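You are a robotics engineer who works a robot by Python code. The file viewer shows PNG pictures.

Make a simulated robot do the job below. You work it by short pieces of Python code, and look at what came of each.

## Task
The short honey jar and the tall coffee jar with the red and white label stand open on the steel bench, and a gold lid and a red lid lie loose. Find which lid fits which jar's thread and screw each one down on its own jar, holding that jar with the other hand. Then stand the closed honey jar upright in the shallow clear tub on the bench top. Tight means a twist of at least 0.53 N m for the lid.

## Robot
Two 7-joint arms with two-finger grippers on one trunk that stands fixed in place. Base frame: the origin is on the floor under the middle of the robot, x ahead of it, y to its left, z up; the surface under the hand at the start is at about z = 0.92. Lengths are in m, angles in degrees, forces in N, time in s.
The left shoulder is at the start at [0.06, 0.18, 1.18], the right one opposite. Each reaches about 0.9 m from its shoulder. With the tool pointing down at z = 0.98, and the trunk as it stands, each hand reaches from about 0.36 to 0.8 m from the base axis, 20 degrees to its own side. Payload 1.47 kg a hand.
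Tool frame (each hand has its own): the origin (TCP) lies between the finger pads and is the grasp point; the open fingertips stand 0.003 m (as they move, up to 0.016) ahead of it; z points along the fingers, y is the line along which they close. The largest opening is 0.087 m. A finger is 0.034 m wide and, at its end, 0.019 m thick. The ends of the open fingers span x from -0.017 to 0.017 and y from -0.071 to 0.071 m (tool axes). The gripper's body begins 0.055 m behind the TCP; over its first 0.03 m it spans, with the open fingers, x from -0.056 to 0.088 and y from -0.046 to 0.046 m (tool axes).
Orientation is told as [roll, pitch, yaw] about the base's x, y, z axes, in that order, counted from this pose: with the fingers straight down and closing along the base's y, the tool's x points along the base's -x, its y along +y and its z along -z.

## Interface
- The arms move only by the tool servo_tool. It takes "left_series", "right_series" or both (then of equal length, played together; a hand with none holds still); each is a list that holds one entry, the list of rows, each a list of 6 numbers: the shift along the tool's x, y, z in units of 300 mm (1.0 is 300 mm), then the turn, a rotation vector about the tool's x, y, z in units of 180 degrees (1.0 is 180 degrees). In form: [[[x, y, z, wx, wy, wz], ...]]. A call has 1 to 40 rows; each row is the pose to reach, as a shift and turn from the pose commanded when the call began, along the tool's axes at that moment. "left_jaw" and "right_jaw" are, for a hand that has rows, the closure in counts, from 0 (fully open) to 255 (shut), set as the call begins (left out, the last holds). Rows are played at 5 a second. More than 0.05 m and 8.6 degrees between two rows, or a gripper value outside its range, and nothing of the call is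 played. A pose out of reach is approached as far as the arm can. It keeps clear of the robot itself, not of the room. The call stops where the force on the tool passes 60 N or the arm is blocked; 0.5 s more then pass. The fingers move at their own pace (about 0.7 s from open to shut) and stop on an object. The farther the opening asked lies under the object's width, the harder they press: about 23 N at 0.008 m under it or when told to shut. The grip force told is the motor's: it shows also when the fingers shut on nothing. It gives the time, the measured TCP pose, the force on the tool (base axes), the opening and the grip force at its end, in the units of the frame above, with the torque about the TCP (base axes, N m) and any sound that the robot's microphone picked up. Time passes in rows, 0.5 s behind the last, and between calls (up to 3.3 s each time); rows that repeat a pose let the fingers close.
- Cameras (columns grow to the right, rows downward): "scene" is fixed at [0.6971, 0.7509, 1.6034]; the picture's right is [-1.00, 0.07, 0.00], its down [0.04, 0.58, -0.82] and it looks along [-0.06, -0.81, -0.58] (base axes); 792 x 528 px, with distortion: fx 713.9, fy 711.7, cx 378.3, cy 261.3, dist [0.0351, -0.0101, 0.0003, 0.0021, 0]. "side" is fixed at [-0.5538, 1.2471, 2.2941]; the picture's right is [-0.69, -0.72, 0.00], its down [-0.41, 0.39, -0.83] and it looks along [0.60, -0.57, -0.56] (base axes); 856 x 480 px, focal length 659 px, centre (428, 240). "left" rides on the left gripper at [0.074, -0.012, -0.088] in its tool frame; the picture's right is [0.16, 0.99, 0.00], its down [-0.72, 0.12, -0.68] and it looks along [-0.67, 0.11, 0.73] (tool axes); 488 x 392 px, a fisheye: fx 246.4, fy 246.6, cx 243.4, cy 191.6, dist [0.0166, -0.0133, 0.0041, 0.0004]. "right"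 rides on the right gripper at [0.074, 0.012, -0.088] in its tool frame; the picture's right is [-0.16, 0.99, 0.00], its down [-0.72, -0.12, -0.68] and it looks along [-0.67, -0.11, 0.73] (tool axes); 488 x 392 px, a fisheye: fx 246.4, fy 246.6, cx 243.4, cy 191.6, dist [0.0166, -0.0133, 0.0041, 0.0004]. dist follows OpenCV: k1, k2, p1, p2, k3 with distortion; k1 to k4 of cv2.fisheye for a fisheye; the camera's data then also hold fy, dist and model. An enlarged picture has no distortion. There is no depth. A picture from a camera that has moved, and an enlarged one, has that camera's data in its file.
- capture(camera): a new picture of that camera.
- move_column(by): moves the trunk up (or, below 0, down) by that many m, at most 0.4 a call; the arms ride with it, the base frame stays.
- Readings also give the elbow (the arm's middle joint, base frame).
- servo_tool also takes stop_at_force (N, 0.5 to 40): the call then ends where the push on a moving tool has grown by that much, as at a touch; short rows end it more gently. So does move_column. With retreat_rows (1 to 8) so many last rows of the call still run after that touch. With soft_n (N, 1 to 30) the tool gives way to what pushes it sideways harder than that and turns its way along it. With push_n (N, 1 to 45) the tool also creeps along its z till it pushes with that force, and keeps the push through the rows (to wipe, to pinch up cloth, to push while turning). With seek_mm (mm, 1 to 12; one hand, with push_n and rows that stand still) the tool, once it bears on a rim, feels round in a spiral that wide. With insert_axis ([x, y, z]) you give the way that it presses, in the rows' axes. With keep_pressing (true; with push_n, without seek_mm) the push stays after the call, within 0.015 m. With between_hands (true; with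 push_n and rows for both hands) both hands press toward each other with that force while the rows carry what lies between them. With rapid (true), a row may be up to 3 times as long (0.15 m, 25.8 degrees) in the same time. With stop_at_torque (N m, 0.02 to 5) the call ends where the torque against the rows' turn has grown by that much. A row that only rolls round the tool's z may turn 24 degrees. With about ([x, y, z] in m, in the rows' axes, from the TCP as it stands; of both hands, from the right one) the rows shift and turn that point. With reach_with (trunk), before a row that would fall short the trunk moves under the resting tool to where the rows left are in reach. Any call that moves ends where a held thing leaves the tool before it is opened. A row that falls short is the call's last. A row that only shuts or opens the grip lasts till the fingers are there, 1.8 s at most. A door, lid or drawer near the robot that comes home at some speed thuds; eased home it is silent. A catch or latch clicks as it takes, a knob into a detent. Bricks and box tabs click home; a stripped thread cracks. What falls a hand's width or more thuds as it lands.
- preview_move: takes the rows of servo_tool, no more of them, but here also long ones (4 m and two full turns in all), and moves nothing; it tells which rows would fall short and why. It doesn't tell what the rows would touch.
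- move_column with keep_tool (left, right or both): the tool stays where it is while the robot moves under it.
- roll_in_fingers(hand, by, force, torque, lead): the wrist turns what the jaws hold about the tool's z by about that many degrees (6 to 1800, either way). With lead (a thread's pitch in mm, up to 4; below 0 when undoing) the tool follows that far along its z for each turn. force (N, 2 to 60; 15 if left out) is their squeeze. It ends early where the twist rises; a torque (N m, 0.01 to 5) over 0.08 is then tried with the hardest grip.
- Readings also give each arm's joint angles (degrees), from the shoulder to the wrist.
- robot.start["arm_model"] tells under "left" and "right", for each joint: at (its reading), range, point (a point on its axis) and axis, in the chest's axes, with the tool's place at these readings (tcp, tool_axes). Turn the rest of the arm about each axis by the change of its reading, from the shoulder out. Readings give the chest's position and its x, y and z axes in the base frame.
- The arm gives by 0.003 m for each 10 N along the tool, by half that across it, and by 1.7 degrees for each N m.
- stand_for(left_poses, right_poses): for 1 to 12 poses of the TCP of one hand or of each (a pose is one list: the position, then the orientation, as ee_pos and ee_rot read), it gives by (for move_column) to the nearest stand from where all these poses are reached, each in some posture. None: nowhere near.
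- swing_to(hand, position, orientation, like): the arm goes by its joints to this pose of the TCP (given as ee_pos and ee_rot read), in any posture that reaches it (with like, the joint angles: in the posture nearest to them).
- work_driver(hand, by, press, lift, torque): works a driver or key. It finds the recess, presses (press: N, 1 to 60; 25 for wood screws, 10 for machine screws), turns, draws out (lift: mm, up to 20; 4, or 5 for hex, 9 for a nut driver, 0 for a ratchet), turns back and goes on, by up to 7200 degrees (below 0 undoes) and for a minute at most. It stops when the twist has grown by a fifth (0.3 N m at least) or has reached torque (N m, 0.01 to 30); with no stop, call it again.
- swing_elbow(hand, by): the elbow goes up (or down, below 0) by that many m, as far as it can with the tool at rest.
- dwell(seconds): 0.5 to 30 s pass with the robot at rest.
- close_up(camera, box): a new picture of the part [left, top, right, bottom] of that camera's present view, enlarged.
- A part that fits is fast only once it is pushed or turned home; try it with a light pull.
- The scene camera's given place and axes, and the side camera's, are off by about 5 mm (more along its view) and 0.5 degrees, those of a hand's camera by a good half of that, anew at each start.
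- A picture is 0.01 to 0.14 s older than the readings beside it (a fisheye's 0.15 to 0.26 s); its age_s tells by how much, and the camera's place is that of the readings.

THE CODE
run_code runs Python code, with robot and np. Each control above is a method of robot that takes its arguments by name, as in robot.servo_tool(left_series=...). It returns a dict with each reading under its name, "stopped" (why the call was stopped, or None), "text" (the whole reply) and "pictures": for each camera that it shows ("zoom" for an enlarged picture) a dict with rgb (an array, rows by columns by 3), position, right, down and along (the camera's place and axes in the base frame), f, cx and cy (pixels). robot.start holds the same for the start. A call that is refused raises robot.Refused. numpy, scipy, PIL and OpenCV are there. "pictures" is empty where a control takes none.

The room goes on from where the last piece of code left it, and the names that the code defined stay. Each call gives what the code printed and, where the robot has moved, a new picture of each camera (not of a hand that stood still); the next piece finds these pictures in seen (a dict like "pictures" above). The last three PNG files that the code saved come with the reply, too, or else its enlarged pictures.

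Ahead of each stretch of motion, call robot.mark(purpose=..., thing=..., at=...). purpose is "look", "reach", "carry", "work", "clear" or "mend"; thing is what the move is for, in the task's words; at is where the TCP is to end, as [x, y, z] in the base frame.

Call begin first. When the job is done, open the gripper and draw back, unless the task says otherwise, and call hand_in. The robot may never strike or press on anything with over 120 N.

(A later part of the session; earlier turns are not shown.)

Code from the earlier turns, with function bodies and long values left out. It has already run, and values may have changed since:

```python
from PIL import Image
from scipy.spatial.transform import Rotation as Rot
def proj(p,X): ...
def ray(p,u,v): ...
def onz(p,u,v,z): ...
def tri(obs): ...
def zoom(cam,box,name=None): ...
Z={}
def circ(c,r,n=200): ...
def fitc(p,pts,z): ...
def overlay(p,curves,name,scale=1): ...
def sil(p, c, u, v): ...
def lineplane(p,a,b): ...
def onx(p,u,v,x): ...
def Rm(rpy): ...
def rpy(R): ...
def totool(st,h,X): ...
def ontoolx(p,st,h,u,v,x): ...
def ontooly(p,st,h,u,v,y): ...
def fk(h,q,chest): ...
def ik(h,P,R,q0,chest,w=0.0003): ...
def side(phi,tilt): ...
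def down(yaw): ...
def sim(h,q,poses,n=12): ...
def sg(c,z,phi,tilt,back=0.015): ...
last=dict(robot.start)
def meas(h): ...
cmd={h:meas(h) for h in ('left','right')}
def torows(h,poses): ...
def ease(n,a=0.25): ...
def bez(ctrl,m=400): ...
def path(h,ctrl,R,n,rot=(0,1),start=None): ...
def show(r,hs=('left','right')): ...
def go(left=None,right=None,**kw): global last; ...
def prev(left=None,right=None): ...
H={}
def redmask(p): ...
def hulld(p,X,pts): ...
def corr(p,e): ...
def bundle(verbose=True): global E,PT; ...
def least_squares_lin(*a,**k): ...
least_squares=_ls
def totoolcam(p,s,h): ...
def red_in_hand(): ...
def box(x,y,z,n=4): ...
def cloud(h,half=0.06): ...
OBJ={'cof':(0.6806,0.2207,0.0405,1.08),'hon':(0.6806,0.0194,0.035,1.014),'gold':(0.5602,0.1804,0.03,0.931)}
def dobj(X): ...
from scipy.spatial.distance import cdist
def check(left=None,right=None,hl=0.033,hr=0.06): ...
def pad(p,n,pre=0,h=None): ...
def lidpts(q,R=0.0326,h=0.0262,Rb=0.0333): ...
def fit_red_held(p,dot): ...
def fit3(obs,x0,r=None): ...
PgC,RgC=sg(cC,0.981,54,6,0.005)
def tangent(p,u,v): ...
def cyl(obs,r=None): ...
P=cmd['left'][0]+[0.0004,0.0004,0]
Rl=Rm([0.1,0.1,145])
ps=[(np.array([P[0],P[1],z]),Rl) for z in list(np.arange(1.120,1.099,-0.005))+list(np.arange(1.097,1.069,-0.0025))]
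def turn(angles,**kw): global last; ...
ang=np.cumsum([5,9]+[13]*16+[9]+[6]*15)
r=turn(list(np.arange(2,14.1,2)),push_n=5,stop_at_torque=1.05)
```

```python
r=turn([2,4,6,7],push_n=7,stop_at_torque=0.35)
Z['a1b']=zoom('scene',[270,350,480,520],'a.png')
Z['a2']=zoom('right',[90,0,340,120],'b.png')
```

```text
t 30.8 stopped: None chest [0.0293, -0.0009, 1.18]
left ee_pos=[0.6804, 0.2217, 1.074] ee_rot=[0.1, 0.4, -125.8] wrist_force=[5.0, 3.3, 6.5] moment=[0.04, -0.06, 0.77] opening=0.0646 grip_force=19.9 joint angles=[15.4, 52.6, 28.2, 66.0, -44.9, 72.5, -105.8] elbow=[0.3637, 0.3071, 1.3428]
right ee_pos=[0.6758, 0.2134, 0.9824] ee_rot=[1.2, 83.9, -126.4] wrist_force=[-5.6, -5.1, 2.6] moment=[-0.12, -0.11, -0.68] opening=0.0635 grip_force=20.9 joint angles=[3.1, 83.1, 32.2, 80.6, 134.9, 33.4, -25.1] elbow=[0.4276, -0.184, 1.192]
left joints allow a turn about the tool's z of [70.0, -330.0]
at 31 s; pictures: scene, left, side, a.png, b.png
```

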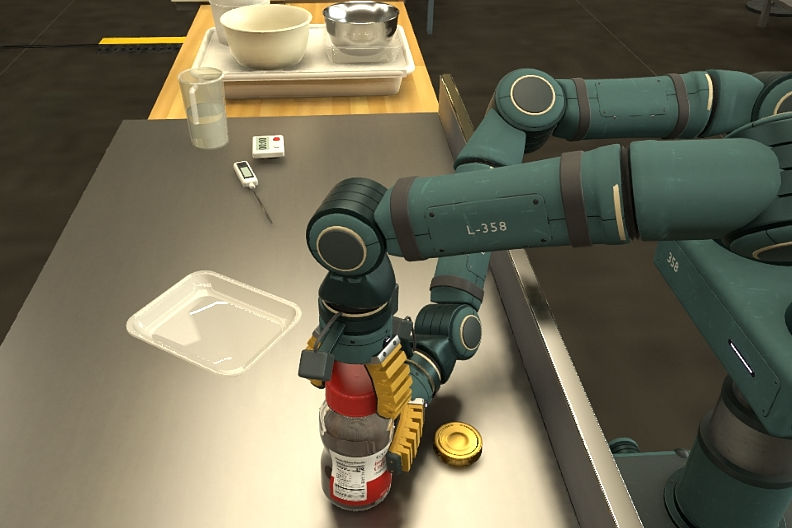

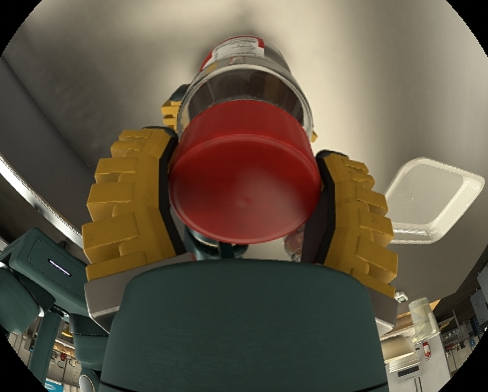

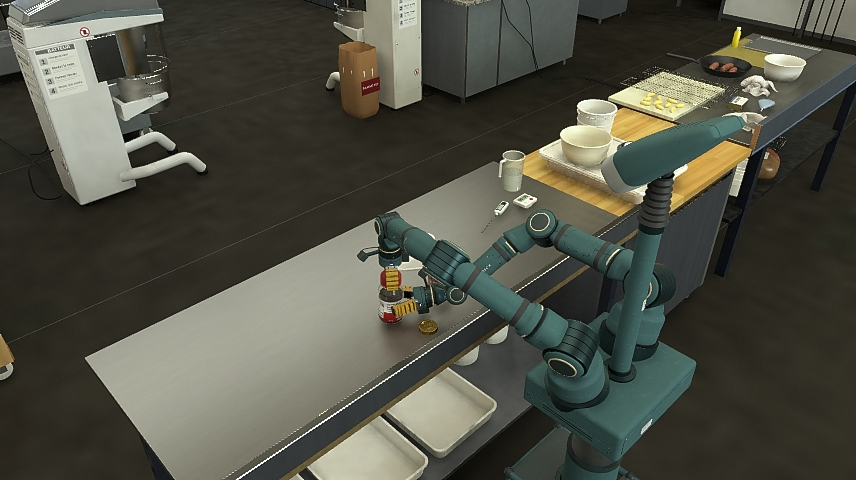

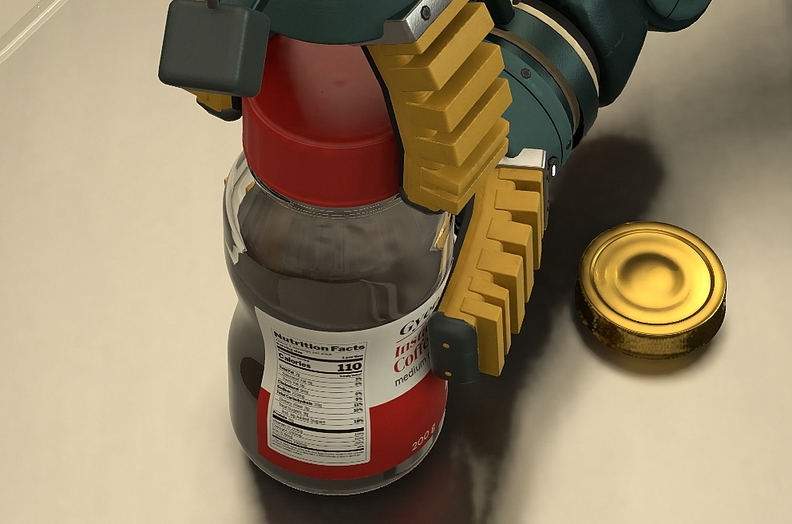

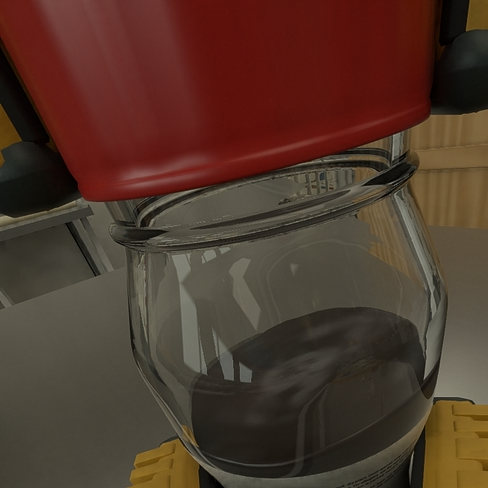

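```python
Z['t_s']=zoom('scene',[115,262,310,385],'a.png')
Z['t_l']=zoom('left',[370,140,487,260],'b.png')
Image.fromarray(Z['g2']['rgb']).save('c.png')
def rrect(q,z=None,a=None,b=None,r=None):
    a=a or q[4];b=b or q[5];r=r or q[6];z=z or q[2];P=[]
    for k,(sx,sy) in enumerate([(1,1),(-1,1),(-1,-1),(1,-1)]):
        t=np.linspace(k*np.pi/2,(k+1)*np.pi/2,16);P.append(np.c_[sx*(a-r)+r*np.cos(t),sy*(b-r)+r*np.sin(t)])
    P=np.vstack(P);P=np.vstack([np.linspace(P[i],P[(i+1)%64],60 if i%16==15 else 2) for i in range(64)])
    c,s=np.cos(q[3]),np.sin(q[3]);return np.c_[P@np.array([[c,s],[-s,c]])+q[:2],np.full(len(P),z)]
TO=[(corr(Z['tub'],E['scene']),[(60,272),(83,232),(300,78),(350,63),(385,66),(697,187),(723,230),(705,262),(507,448),(450,466),(400,458),(78,303)]),
(corr(Z['tub2'],E['right']),[(59,320),(176,147),(218,127),(374,190),(222,384),(76,342)]),
(corr(Z['g2'],E['side']),[(182,282),(205,265),(295,258),(210,400),(250,416),(414,368)])]
def f(q): return np.concatenate([hulld(p,rrect(q/1000),pts)*np.linalg.norm(q[:3]/1000-p['position'])/p['f']*1000 for p,pts in TO])
s=least_squares(f,[877,-53,940,-650,105,88,25],jac=lambda q:np.array([(f(q+e)-f(q-e))/0.4 for e in np.eye(7)*.2]).T)
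TUB=s.x/1000;print(TUB.round(4),np.degrees(TUB[3]),s.fun.round(1))
overlay(corr(Z['t_s'],E['scene']),[rrect(TUB),rrect(TUB,0.918,TUB[4]-0.025,TUB[5]-0.025,0.015)],'c.png',2)
```

```text
[ 0.8751 -0.0531  0.9441 -0.6033  0.1075  0.0866  0.0341] -34.5659641162778 [ 0.7  0.4  0.8 -0.3 -0.  -0.3  0.  -0.1 -1.6 -2.2 -1.   0.5  1.   0.4
 -0.1  2.6 -0.7 -0.3 -0.3 -1.9 -0.2  3.1 -2.1 -0.9]
at 31 s; pictures: a.png, b.png, c.png
```

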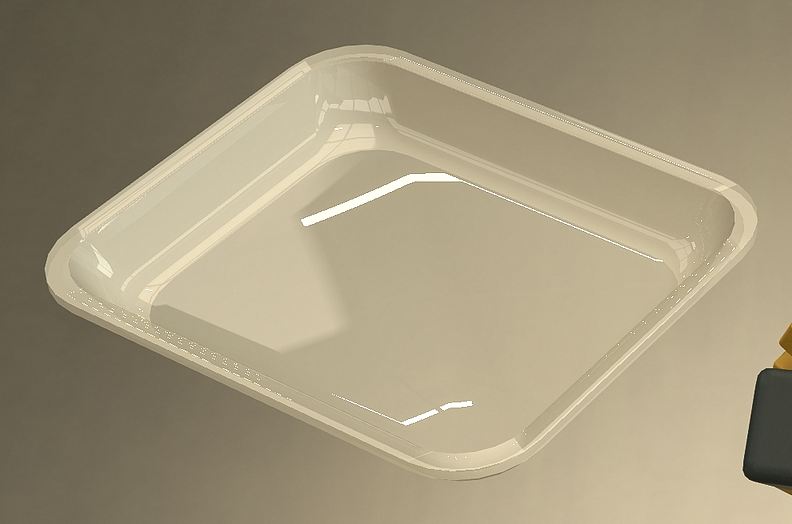

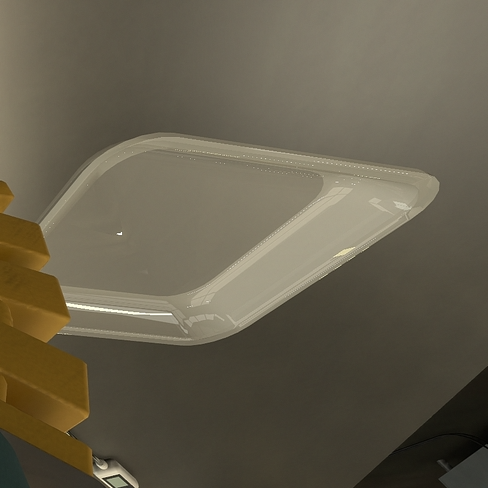

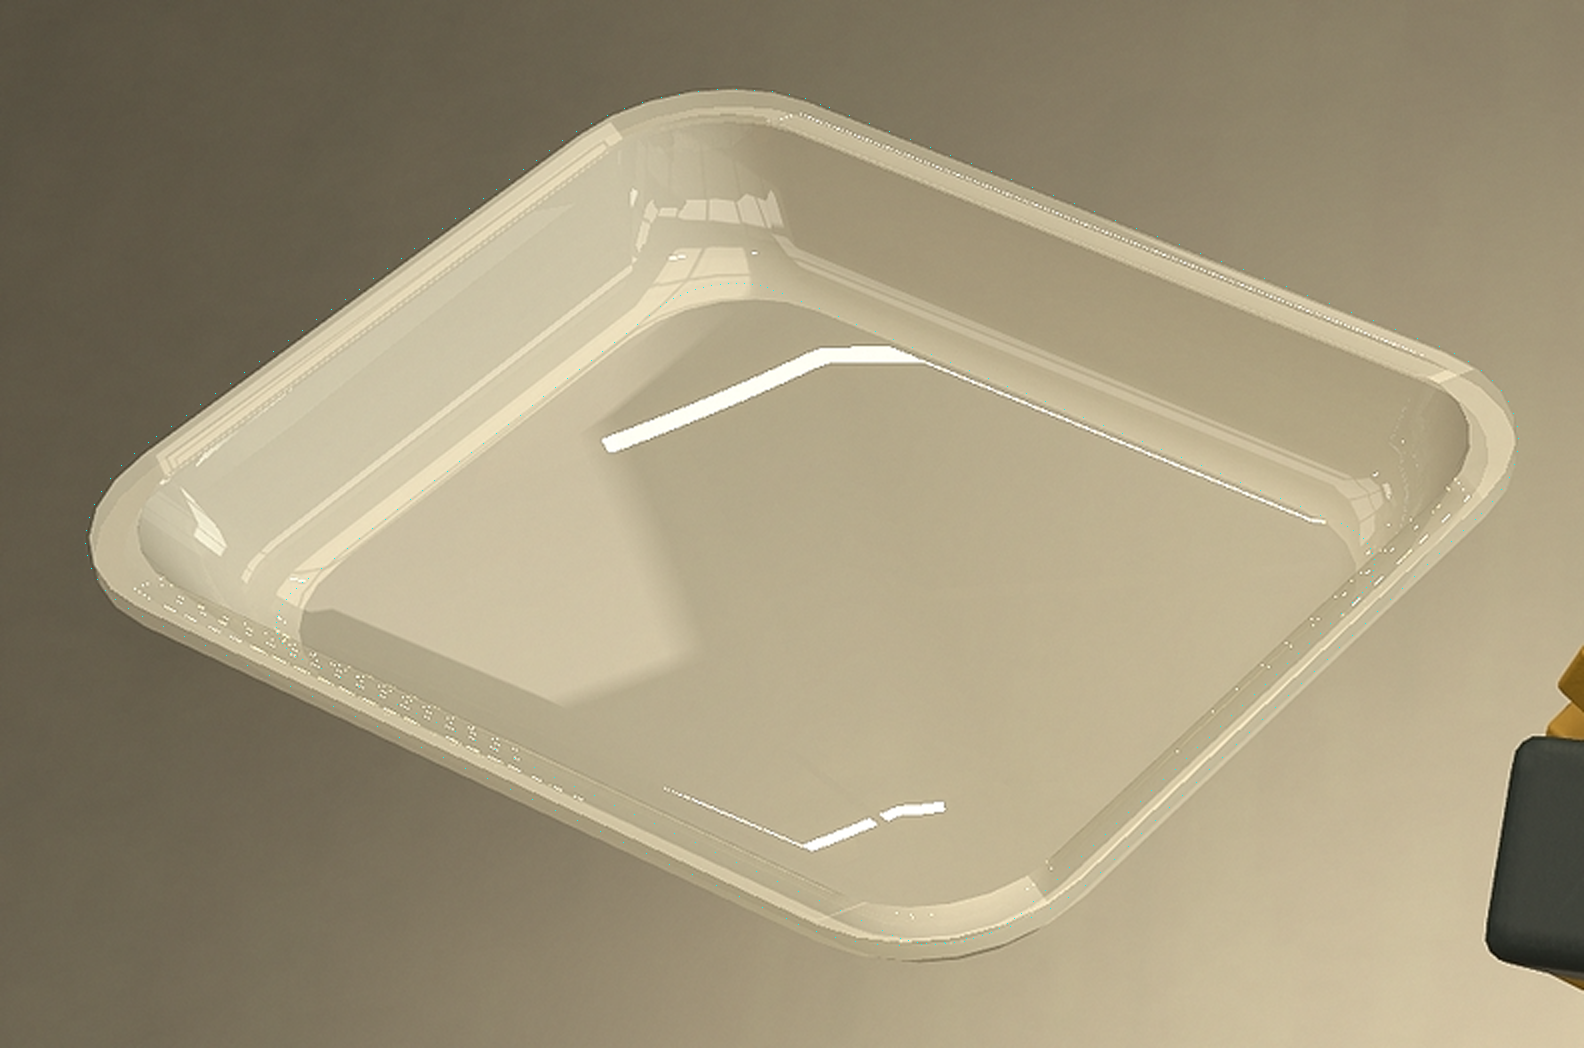

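```python
cH=np.array([0.6805,0.0215]);cG=np.array([0.5602,0.1810])
pg=corr(Z['sh'],E['scene'])
for uv in [(240,198),(226,215),(219,235),(217,255),(217,280),(221,380)]: print(sil(pg,cH,*uv))
for z0,t in [(0.971,12),(0.970,15)]:
    PgH,RgH=sg(cH,z0,52,t,0.003)
    Rr=[(PgC-RgC[:,2]*0.07+[0,0,0.02],RgC),(np.array([0.60,-0.05,1.02]),side(65,t)),(PgH,RgH)]
    Ll=[(np.array([0.68,0.22,1.15]),down(-126)),(np.array([0.68,0.22,1.15]),down(0)),(np.array([0.68,0.22,1.15]),down(125)),(np.array([*cH,1.15]),down(125))]+[(np.array([*cH,1.018]),down(a)) for a in range(125,-190,-10)]
    print(z0,t);prev(Ll,pad(Rr,len(Ll)))
    G=cloud('right',0.035)@RgH.T+PgH
    print([int(1000*cdist(G,cloud('left',0.029)@R.T+P).min()) for P,R in Ll[4:]])
ul=np.array([np.cos(TUB[3]),np.sin(TUB[3])]);us=np.array([-ul[1],ul[0]])
for e in [0.02,0.03]:
    c=TUB[:2]-0.019*us-e*ul;print(c);prev(None,Rr+[sg(c,1.02,55,13,0.003),sg(c,0.972,55,13,0.003)])
```

```text
(np.float64(0.0291), np.float64(0.9962))
(np.float64(0.0324), np.float64(0.9917))
(np.float64(0.0342), np.float64(0.986))
(np.float64(0.0349), np.float64(0.9803))
(np.float64(0.0352), np.float64(0.9729))
(np.float64(0.0355), np.float64(0.9427))
0.971 12
left hand would fall short: row 3, 4, 5, 6, 7, 8, 9, 10, 11, 12, 13 (row 3: joint 7 at its end (1 is at the shoulder); short by 0.0 m and 35.0 degrees; another posture of the arm reaches the last pose; with reach_with the robot looks for a place from which the rows are in reach)
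[8, 10, 6, 10, 12, 9, 9, 10, 11, 12, 11, 13, 7, 8, 8, 10, 7, 9, 8, 10, 6, 10, 12, 11, 14, 12, 13, 12, 11, 13, 7, 8]
0.97 15
left hand would fall short: row 3, 4, 5, 6, 7, 8, 9, 10, 11, 12, 13 (row 3: joint 7 at its end (1 is at the shoulder); short by 0.0 m and 35.0 degrees; another posture of the arm reaches the last pose; with reach_with the robot looks for a place from which the rows are in reach)
[7, 9, 7, 9, 12, 8, 9, 12, 13, 11, 10, 11, 7, 9, 7, 9, 7, 8, 7, 9, 7, 9, 12, 10, 11, 11, 11, 11, 10, 11, 7, 9]
[ 0.84788177 -0.05741508]
every row is in reach
[ 0.83964704 -0.05174153]
every row is in reach
at 31 s; pictures: scene, side
```

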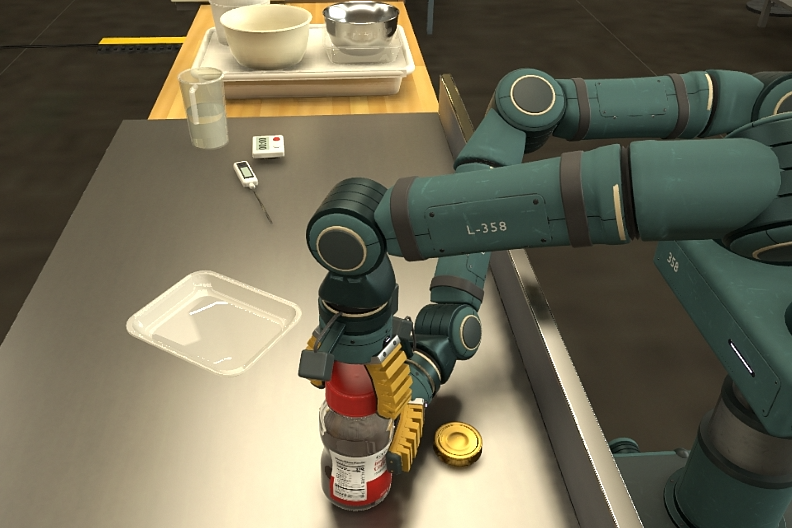

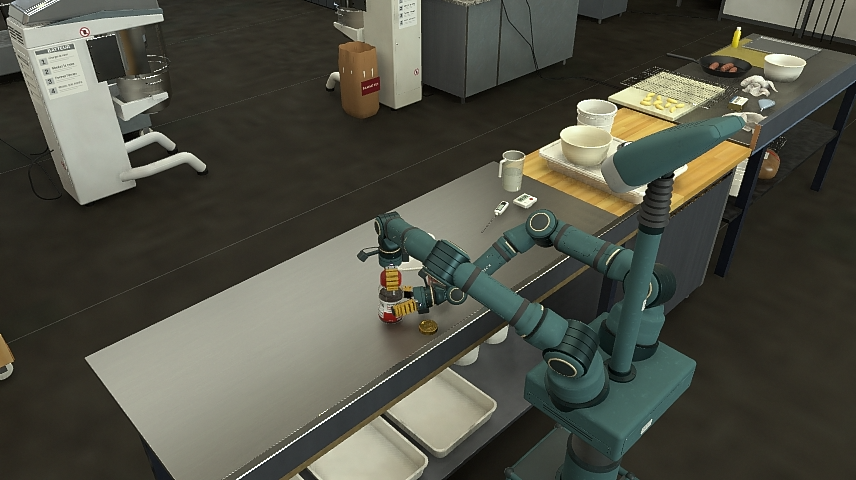

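```python
def torows(h,poses):
    P0,Ra=cmd[h];out=[];pv=np.zeros(3)
    for P,R in poses:
        v=Rot.from_matrix(Ra.T@R).as_rotvec();n=np.linalg.norm(v)
        if n>1e-6: v=min([v/n*(n+k*2*np.pi) for k in(-1,0,1)],key=lambda w:np.linalg.norm(w-pv))
        pv=v;out.append([float(a) for a in np.r_[(P-P0)@Ra/0.3,v/np.pi]])
    return out
PgH,RgH=sg(cH,0.972,52,11,0.003)
Rr=[(PgC-RgC[:,2]*0.07+[0,0,0.02],RgC),(np.array([0.60,-0.05,1.02]),side(65,11)),(PgH,RgH)]
prev(Ll,pad(Rr,len(Ll)))
OBJ['cof']=(0.682,0.2215,0.0405,1.086);OBJ['hon']=(*cH,0.035,1.015)
def yawpath(h,ctrl,y0,y1,n,rot=(0,1),start=None):
    ps=path(h,ctrl,None,n,start=start)
    return [(P,down(y0+(y1-y0)*np.clip((s-rot[0])/(rot[1]-rot[0]),0,1))) for (P,_),s in zip(ps,ease(n))]
# right: back out, round the honey jar's near side, in again
pr_=path('right',[[0.60,0.125,1.01],[0.53,0.04,1.07],[0.58,-0.075,1.06],PgH-RgH[:,2]*0.045+[0,0,0.005]],RgH,22)
pr_=[(P,Rot.from_euler('z',16*np.sin(np.pi*s),degrees=True).as_matrix()@R) for (P,R),s in zip(pr_,ease(22))]
check(None,pr_);prev(None,pr_)
print(np.array([p for p,_ in pr_]).round(3))
```

```text
every row is in reach
{'r_cof': (0.009, 0), 'r_hon': (-0.0, 9), 'r_gold': (0.026, 0), 'r_bench': (0.014, 0), 'r_up': (0.031, 19), 'LR': (0.058, 3)} {'left': [15.0, 52.0, 28.0, 66.0, -45.0, 72.0, -106.0], 'right': [28.0, 65.0, 31.0, 102.0, 111.0, 32.0, -9.0]}
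right max step 0.021 2.6
every row is in reach
[[ 0.676  0.215  0.982]
 [ 0.671  0.209  0.984]
 [ 0.664  0.201  0.987]
 [ 0.655  0.19   0.991]
 [ 0.644  0.175  0.996]
 [ 0.631  0.159  1.003]
 [ 0.62   0.143  1.009]
 [ 0.609  0.126  1.016]
 [ 0.599  0.109  1.022]
 [ 0.591  0.091  1.029]
 [ 0.584  0.072  1.035]
 [ 0.579  0.052  1.039]
 [ 0.576  0.031  1.043]
 [ 0.578  0.011  1.044]
 [ 0.584 -0.009  1.042]
 [ 0.596 -0.024  1.034]
 [ 0.612 -0.03   1.022]
 [ 0.627 -0.029  1.01 ]
 [ 0.637 -0.025  1.   ]
 [ 0.645 -0.021  0.993]
 [ 0.649 -0.017  0.988]
 [ 0.651 -0.016  0.986]]
at 31 s; pictures: scene, side
```

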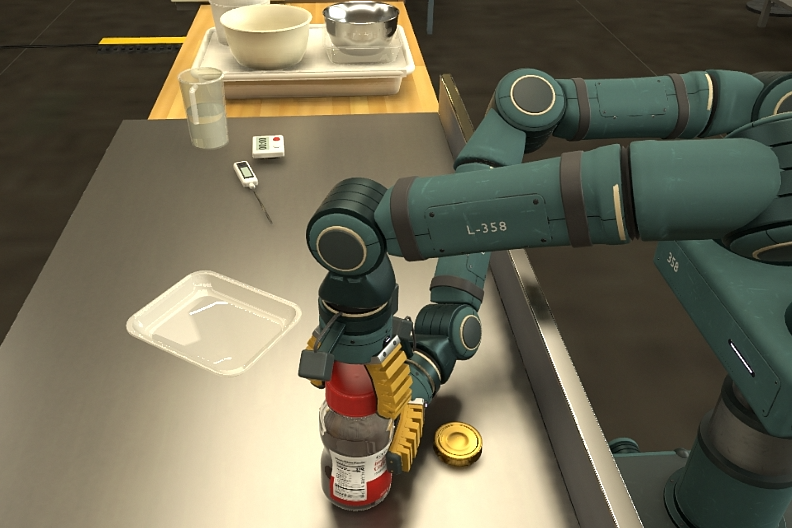

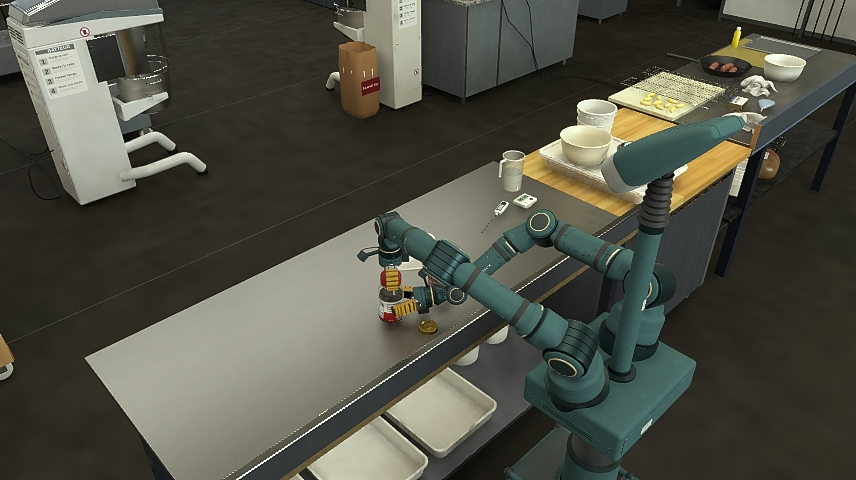

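```python
robot.mark(purpose='clear',thing='red lid',at=[0.678,0.221,1.12])
ps=[cmd['left']]*2+path('left',[[0.6805,0.2217,1.10],[0.678,0.221,1.12]],down(-112),6,rot=(0.4,1))
r=go(ps,left_jaw=40)
Z['a1']=zoom('scene',[290,350,450,520],'a.png')
Z['a2']=zoom('right',[90,0,340,120],'b.png')
Z['a3']=zoom('side',[345,262,445,328],'c.png')
```

```text
t 34.1 stopped: None chest [0.0297, -0.0005, 1.1799]
left ee_pos=[0.6784, 0.2217, 1.1166] ee_rot=[-0.2, -0.2, -113.4] wrist_force=[0.1, -0.4, -0.1] moment=[0.0, 0.02, 0.02] opening=0.0749 grip_force=2.7 joint angles=[13.2, 49.5, 26.9, 64.0, -41.3, 76.5, -95.4] elbow=[0.3555, 0.302, 1.3601]
right ee_pos=[0.6755, 0.2163, 0.9821] ee_rot=[-0.2, 84.2, -126.9] wrist_force=[-0.4, 0.5, 1.6] moment=[0.06, 0.0, -0.03] opening=0.0608 grip_force=21.6 joint angles=[3.5, 83.6, 32.8, 80.0, 132.4, 32.5, -23.5] elbow=[0.4253, -0.1838, 1.1911]
left joints allow a turn about the tool's z of [80.0, -310.0]
at 34 s; pictures: scene, left, side, a.png, b.png, c.png
```

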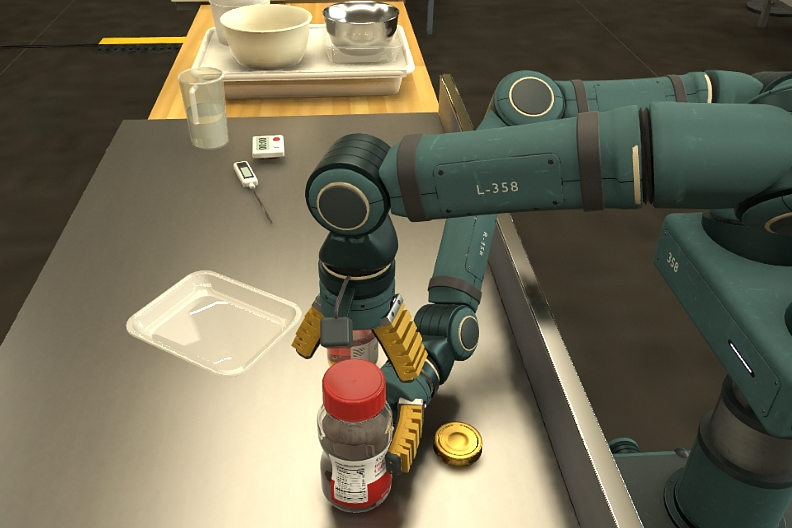

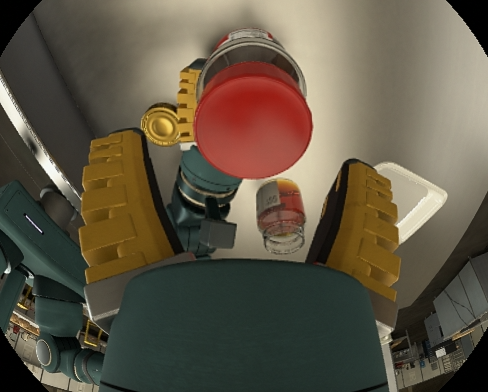

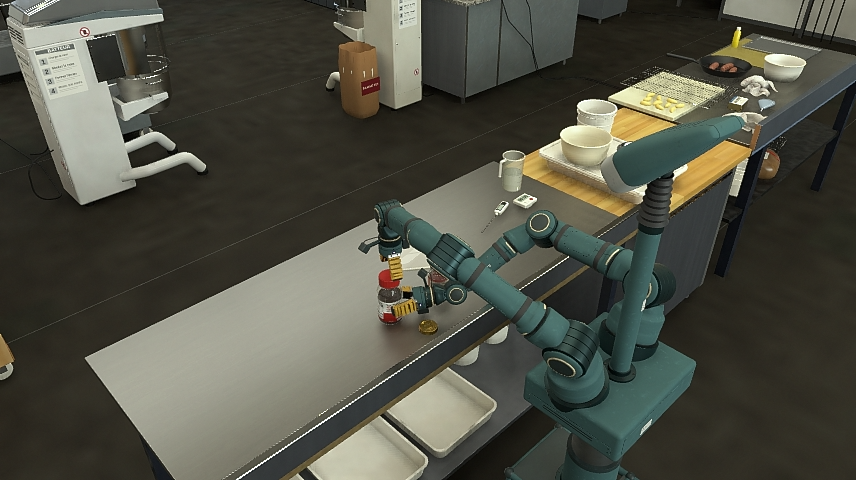

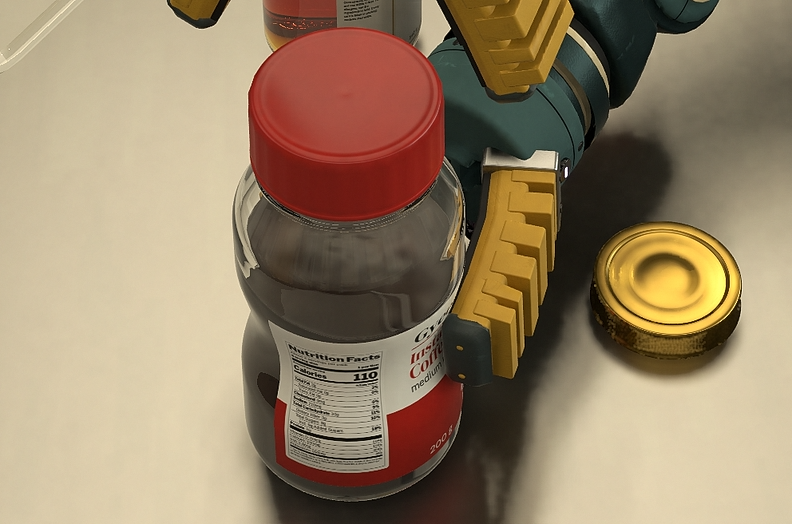

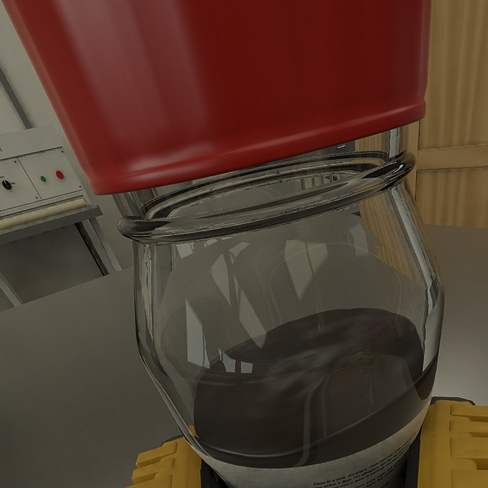

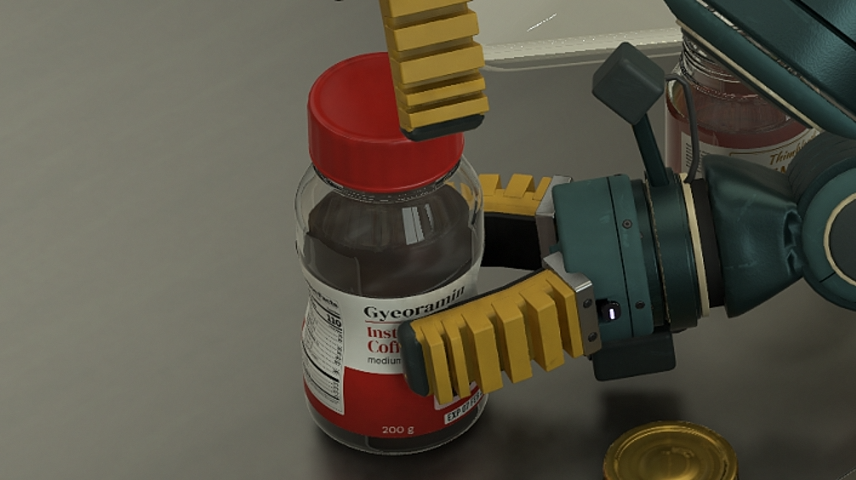

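```python
a1=corr(Z['a1'],E['scene']);a2=corr(Z['a2'],E['right']);a3=corr(Z['a3'],E['side'])
print('lid');c1=cyl([(a1,248.5,110,-1),(a1,445,110,1),(a3,307.5,110,-1)])
print('shoulder');c2=cyl([(a1,233,225,-1),(a1,466,225,1),(a3,294,215,-1),(a3,485,215,1)])
print('base');c3=cyl([(a1,241.5,360,-1),(a3,303,365,-1)],0.0403)
print('lid ends',sil(a2,c1,93,190),sil(a2,c1,427,110),'bead ends',sil(a2,c1,119,228),sil(a2,c1,416,160))
def oncyl(p,c,r,u,v):
    d=ray(p,u,v);o=p['position'];w=o[:2]-c[:2];A=d[:2]@d[:2];B=w@d[:2];t=(-B-np.sqrt(B*B-A*(w@w-r*r)))/A;return (o+t*d).round(4)
print(oncyl(a2,c1,0.0328,260,164),oncyl(a2,c1,0.032,265,222))
fit3([(a1,[(248,100),(345,27),(445,98),(348,169)]),(a3,[(307,103),(335,63),(382,52)])],[0.68,0.22,1.085,0.032])
OBJ['cof']=(*c2[:2],0.0405,1.086)
PpH=PgH-RgH[:,2]*0.05+[0,0,0.012]
n=24
pr_=path('right',[[0.61,0.125,1.005],[0.575,0.09,1.14],[0.575,-0.07,1.085],PpH],RgH,n)
pr_=[(P,Rot.from_euler('z',8*np.sin(np.pi*s),degrees=True).as_matrix()@R) for (P,R),s in zip(pr_,ease(n))]
N=38
pr_=pad(pr_,N,2,'right')
pos=path('left',[[0.62,0.23,1.15],[0.56,0.20,1.12],[*cG,0.99]],None,24)
pos=pad(pos,N,N-24,'left')
pl=[(P,down(-112+237*s)) for (P,_),s in zip(pos,ease(N,0.15))]
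check(pl,pr_,hl=0.045);prev(pl,pr_)
```

```text
lid
[0.6844 0.228  0.0324] [ 0.  0. -0.]
shoulder
[0.6844 0.2277 0.0405] [-0.38  0.36  0.39 -0.34]
base
[0.6846 0.2281] [0. 0.]
lid ends (np.float64(0.0304), np.float64(1.0589)) (np.float64(0.0332), np.float64(1.0589)) bead ends (np.float64(0.0292), np.float64(1.0531)) (np.float64(0.0318), np.float64(1.0529))
[0.6692 0.1989 1.0585] [0.6688 0.2001 1.0524]
[0.6844 0.2285 1.084  0.0325] [ 0.2  0.1  0.1 -0.5  0.5 -0.4 -0.2]
{'l_cof': (0.017, 27), 'l_hon': (0.098, 37), 'l_gold': (0.048, 37), 'l_bench': (0.06, 37), 'l_up': (0.047, 32), 'r_cof': (0.011, 0), 'r_hon': (0.016, 10), 'r_gold': (0.026, 0), 'r_bench': (0.014, 0), 'r_up': (0.031, 24), 'LR': (0.066, 2)} {'left': [-18.0, 44.0, -24.0, 102.0, -6.0, 37.0, 130.0], 'right': [31.0, 65.0, 34.0, 103.0, 111.0, 29.0, -11.0]}
left max step 0.0119 7.1
right max step 0.0195 1.3
every row is in reach
at 34 s; pictures: scene, side
```

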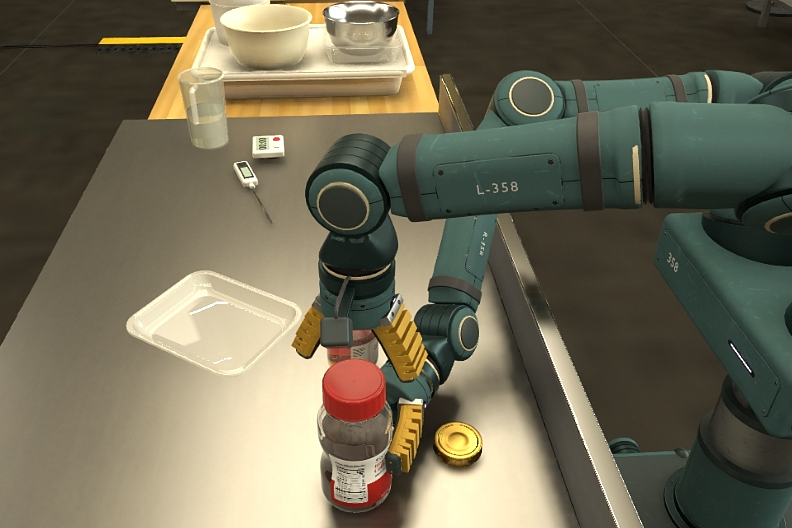

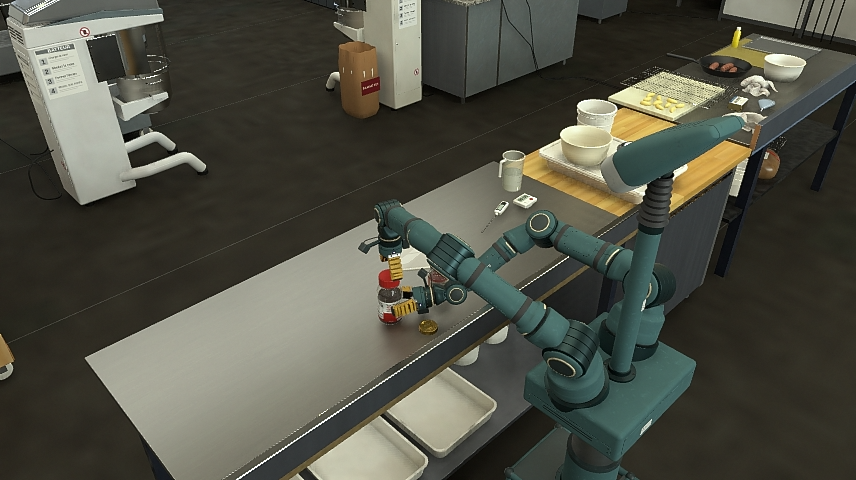

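```python
PgH,RgH=sg(cH,0.973,54,11,0.001)
PpH=PgH-RgH[:,2]*0.05+[0,0,0.012]
pr_=path('right',[[0.60,0.125,1.02],[0.57,0.10,1.15],[0.575,-0.07,1.09],PpH],RgH,n)
pr_=[(P,Rot.from_euler('z',9*np.sin(np.pi*s),degrees=True).as_matrix()@R) for (P,R),s in zip(pr_,ease(n))]
N=35
pr_=pad(pr_,N,3,'right')
pos=path('left',[[0.61,0.225,1.145],[0.555,0.195,1.125],[*cG,0.99]],None,24)
pos=pad(pos,N,N-24,'left')
pl=[(P,down(-112+237*s)) for (P,_),s in zip(pos,ease(N,0.15))]
check(pl,pr_,hl=0.045)
robot.mark(purpose='clear',thing='coffee jar',at=[float(v) for v in cmd['right'][0]])
r=go(None,[cmd['right']],right_jaw=0)
if r['right_opening']>0.082:
    robot.mark(purpose='reach',thing='gold lid',at=[float(cG[0]),float(cG[1]),0.932])
    r=go(pl,pad(pr_[3:],N),left_jaw=70)
Z['l_gold']=zoom('left',[170,45,325,180],'a.png')
Z['r_hon2']=zoom('right',[160,40,340,240],'b.png')
```

```text
{'l_cof': (0.021, 0), 'l_hon': (0.098, 34), 'l_gold': (0.048, 34), 'l_bench': (0.06, 34), 'l_up': (0.046, 29), 'r_cof': (0.011, 0), 'r_hon': (0.026, 11), 'r_gold': (0.026, 0), 'r_bench': (0.014, 0), 'r_up': (0.035, 26), 'LR': (0.056, 6)} {'left': [-18.0, 44.0, -24.0, 102.0, -6.0, 37.0, 130.0], 'right': [32.0, 66.0, 36.0, 101.0, 104.0, 27.0, -5.0]}
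left max step 0.0121 7.8
right max step 0.0201 1.3
t 35.1 stopped: None chest [0.0299, -0.0001, 1.1794]
left ee_pos=[0.6784, 0.2218, 1.1167] ee_rot=[-0.2, -0.2, -113.5] wrist_force=[0.1, -1.1, -0.3] moment=[0.02, 0.02, -0.01] opening=0.0749 grip_force=2.7 joint angles=[13.2, 49.5, 26.9, 64.0, -41.3, 76.5, -95.5] elbow=[0.355, 0.3009, 1.3602]
right ee_pos=[0.6755, 0.2152, 0.982] ee_rot=[-0.3, 84.2, -126.9] wrist_force=[0.0, -0.2, -0.5] moment=[0.0, 0.01, 0.0] opening=0.0871 grip_force=0.1 joint angles=[3.5, 83.6, 32.9, 79.8, 132.2, 32.3, -23.3] elbow=[0.4253, -0.1838, 1.1911]
left_mean force [-0.11, -0.18, 0.13]
right_mean force [-0.33, 0.19, 0.75]
right joints allow a turn about the tool's z of [260.0, -210.0]
t 42.4 stopped: None chest [0.03, 0.0, 1.179]
left ee_pos=[0.5592, 0.1831, 0.987] ee_rot=[0.5, 0.0, 123.3] wrist_force=[0.0, -0.5, 0.4] moment=[0.03, 0.02, 0.02] opening=0.0644 grip_force=3.1 joint angles=[-16.5, 43.9, -23.0, 101.8, -6.9, 37.2, 128.3] elbow=[0.3302, 0.2017, 1.4274]
right ee_pos=[0.6463, -0.0215, 0.9944] ee_rot=[0.5, 78.9, -125.8] wrist_force=[-0.2, -0.1, -0.3] moment=[0.01, 0.02, -0.03] opening=0.0871 grip_force=0.0 joint angles=[32.6, 65.8, 35.7, 102.4, 105.4, 27.6, -7.5] elbow=[0.3589, -0.3759, 1.238]
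left joints allow a turn about the tool's z of [340.0, -100.0]
right joints allow a turn about the tool's z of [260.0, -180.0]
at 42 s; pictures: scene, right, left, side, a.png, b.png
```

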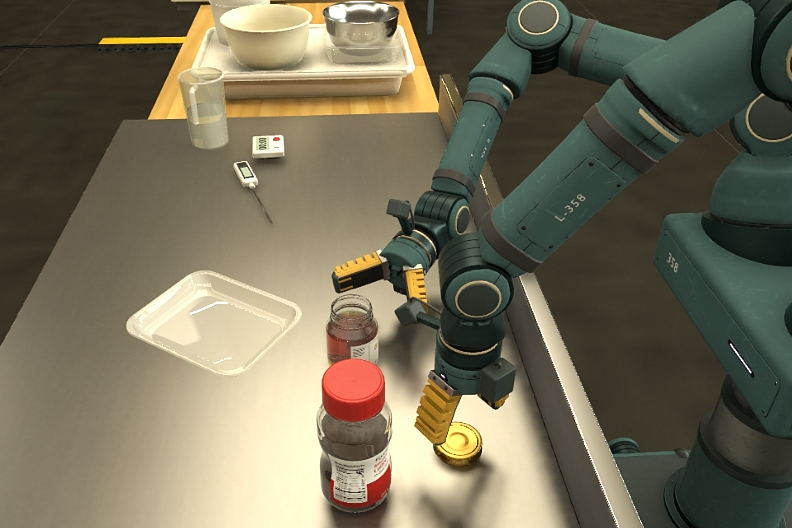

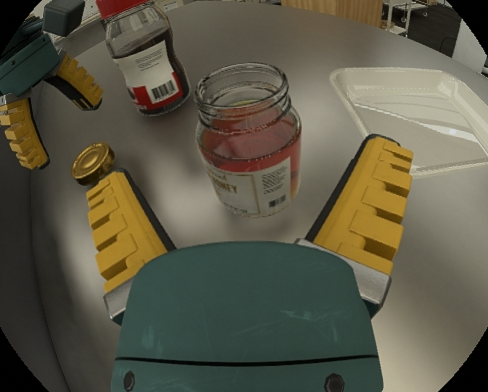

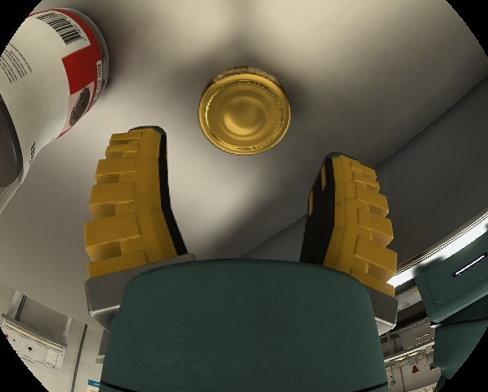

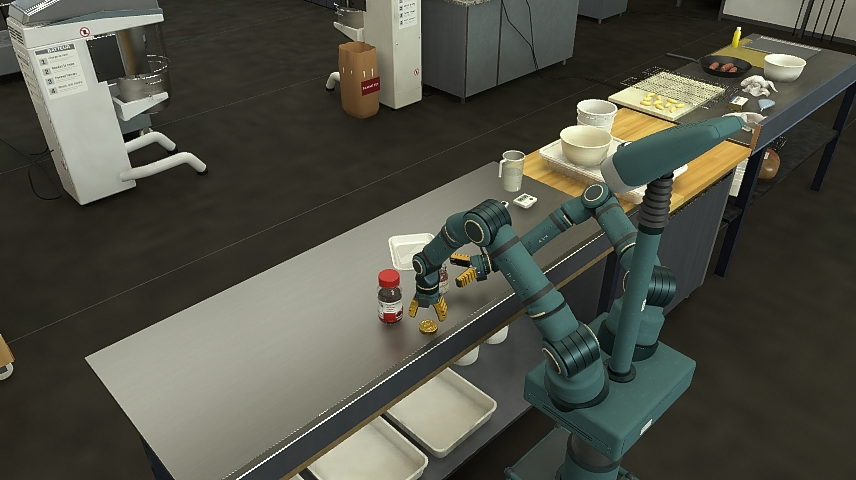

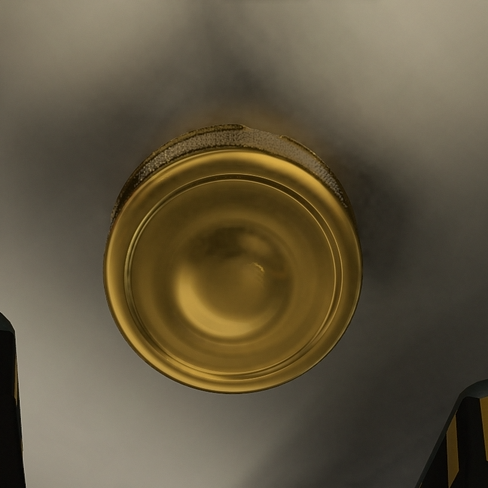

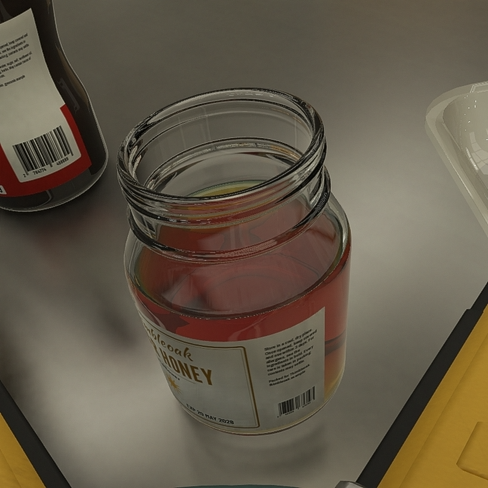

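```python
print(cmd['left'][0],cmd['right'][0])
o1=(corr(Z['l_gold'],E['left']),[(103,265),(135,186),(232,149),(325,185),(363,265),(325,358),(234,394),(140,356)])
o2=(corr(Z['sg'],E['scene']),[(254,232),(388,129),(540,250),(405,352)])
g=fit3([o1,o2],[0.56,0.18,0.93,0.029])
fit3([(o1[0],[(112,205),(160,146),(232,123),(300,143),(348,200)]),(o2[0],[(248,280),(300,365),(400,397),(480,378),(538,300)])],[0.56,0.18,0.917,0.03])
rh=corr(Z['r_hon2'],E['right']);sh=corr(Z['sh'],E['scene'])
hh=fit3([(rh,[(119,160),(150,114),(245,87),(300,99),(324,131),(290,175),(195,203),(140,189)]),(sh,[(247,135),(367,55),(491,132),(370,202)])],[0.68,0.02,1.01,0.026])
cyl([(rh,128,285,-1),(rh,351,270,1),(sh,217,280,-1),(sh,528.5,280,1)])
fit3([(rh,[(180,406),(210,427),(255,436),(305,421),(335,388)])],[0.68,0.02,0.92,0.033],0.034)
for uv in [(130,228),(124,260),(128,285),(332,192),(346,215),(351,250)]: print(sil(rh,hh,*uv))
Z['t_r']=zoom('right',[315,50,487,190],'a.png')
overlay(corr(seen['right'],E['right']),[rrect(TUB),rrect(TUB,0.918,TUB[4]-0.027,TUB[5]-0.027,0.015)],'c.png',3)
H['preH']=(dict(last),seen['right'])
```

```text
[0.5602 0.181  0.99  ] [ 0.65107371 -0.01900181  0.99473126]
[0.5603 0.1807 0.9301 0.0295] [-0.2 -0.8  0.2 -0.  -0.5 -0.5 -0.2  0.1  0.8  0.7  0.6  0.2]
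[0.5607 0.1802 0.9175 0.0302] [-0.6 -0.1 -0.2 -0.  -0.   1.1  0.  -0.2  0.1  0.1]
[0.6817 0.0221 1.0155 0.0261] [ 0.9 -0.1 -0.2  0.1 -0.6 -0.   0.1  1.1  0.4  0.6 -2.  -0.2]
[0.6808 0.021  0.0347] [-0.76  0.21  0.19 -0.78]
[0.6813 0.0224 0.9248 0.033 ] [-0.2  0.5 -0.1 -0.3  0.2]
(np.float64(0.0281), np.float64(0.9993))
(np.float64(0.0328), np.float64(0.9909))
(np.float64(0.0345), np.float64(0.9824))
(np.float64(0.0287), np.float64(0.9985))
(np.float64(0.0326), np.float64(0.9917))
(np.float64(0.0345), np.float64(0.9799))
at 42 s; pictures: a.png, c.png
```

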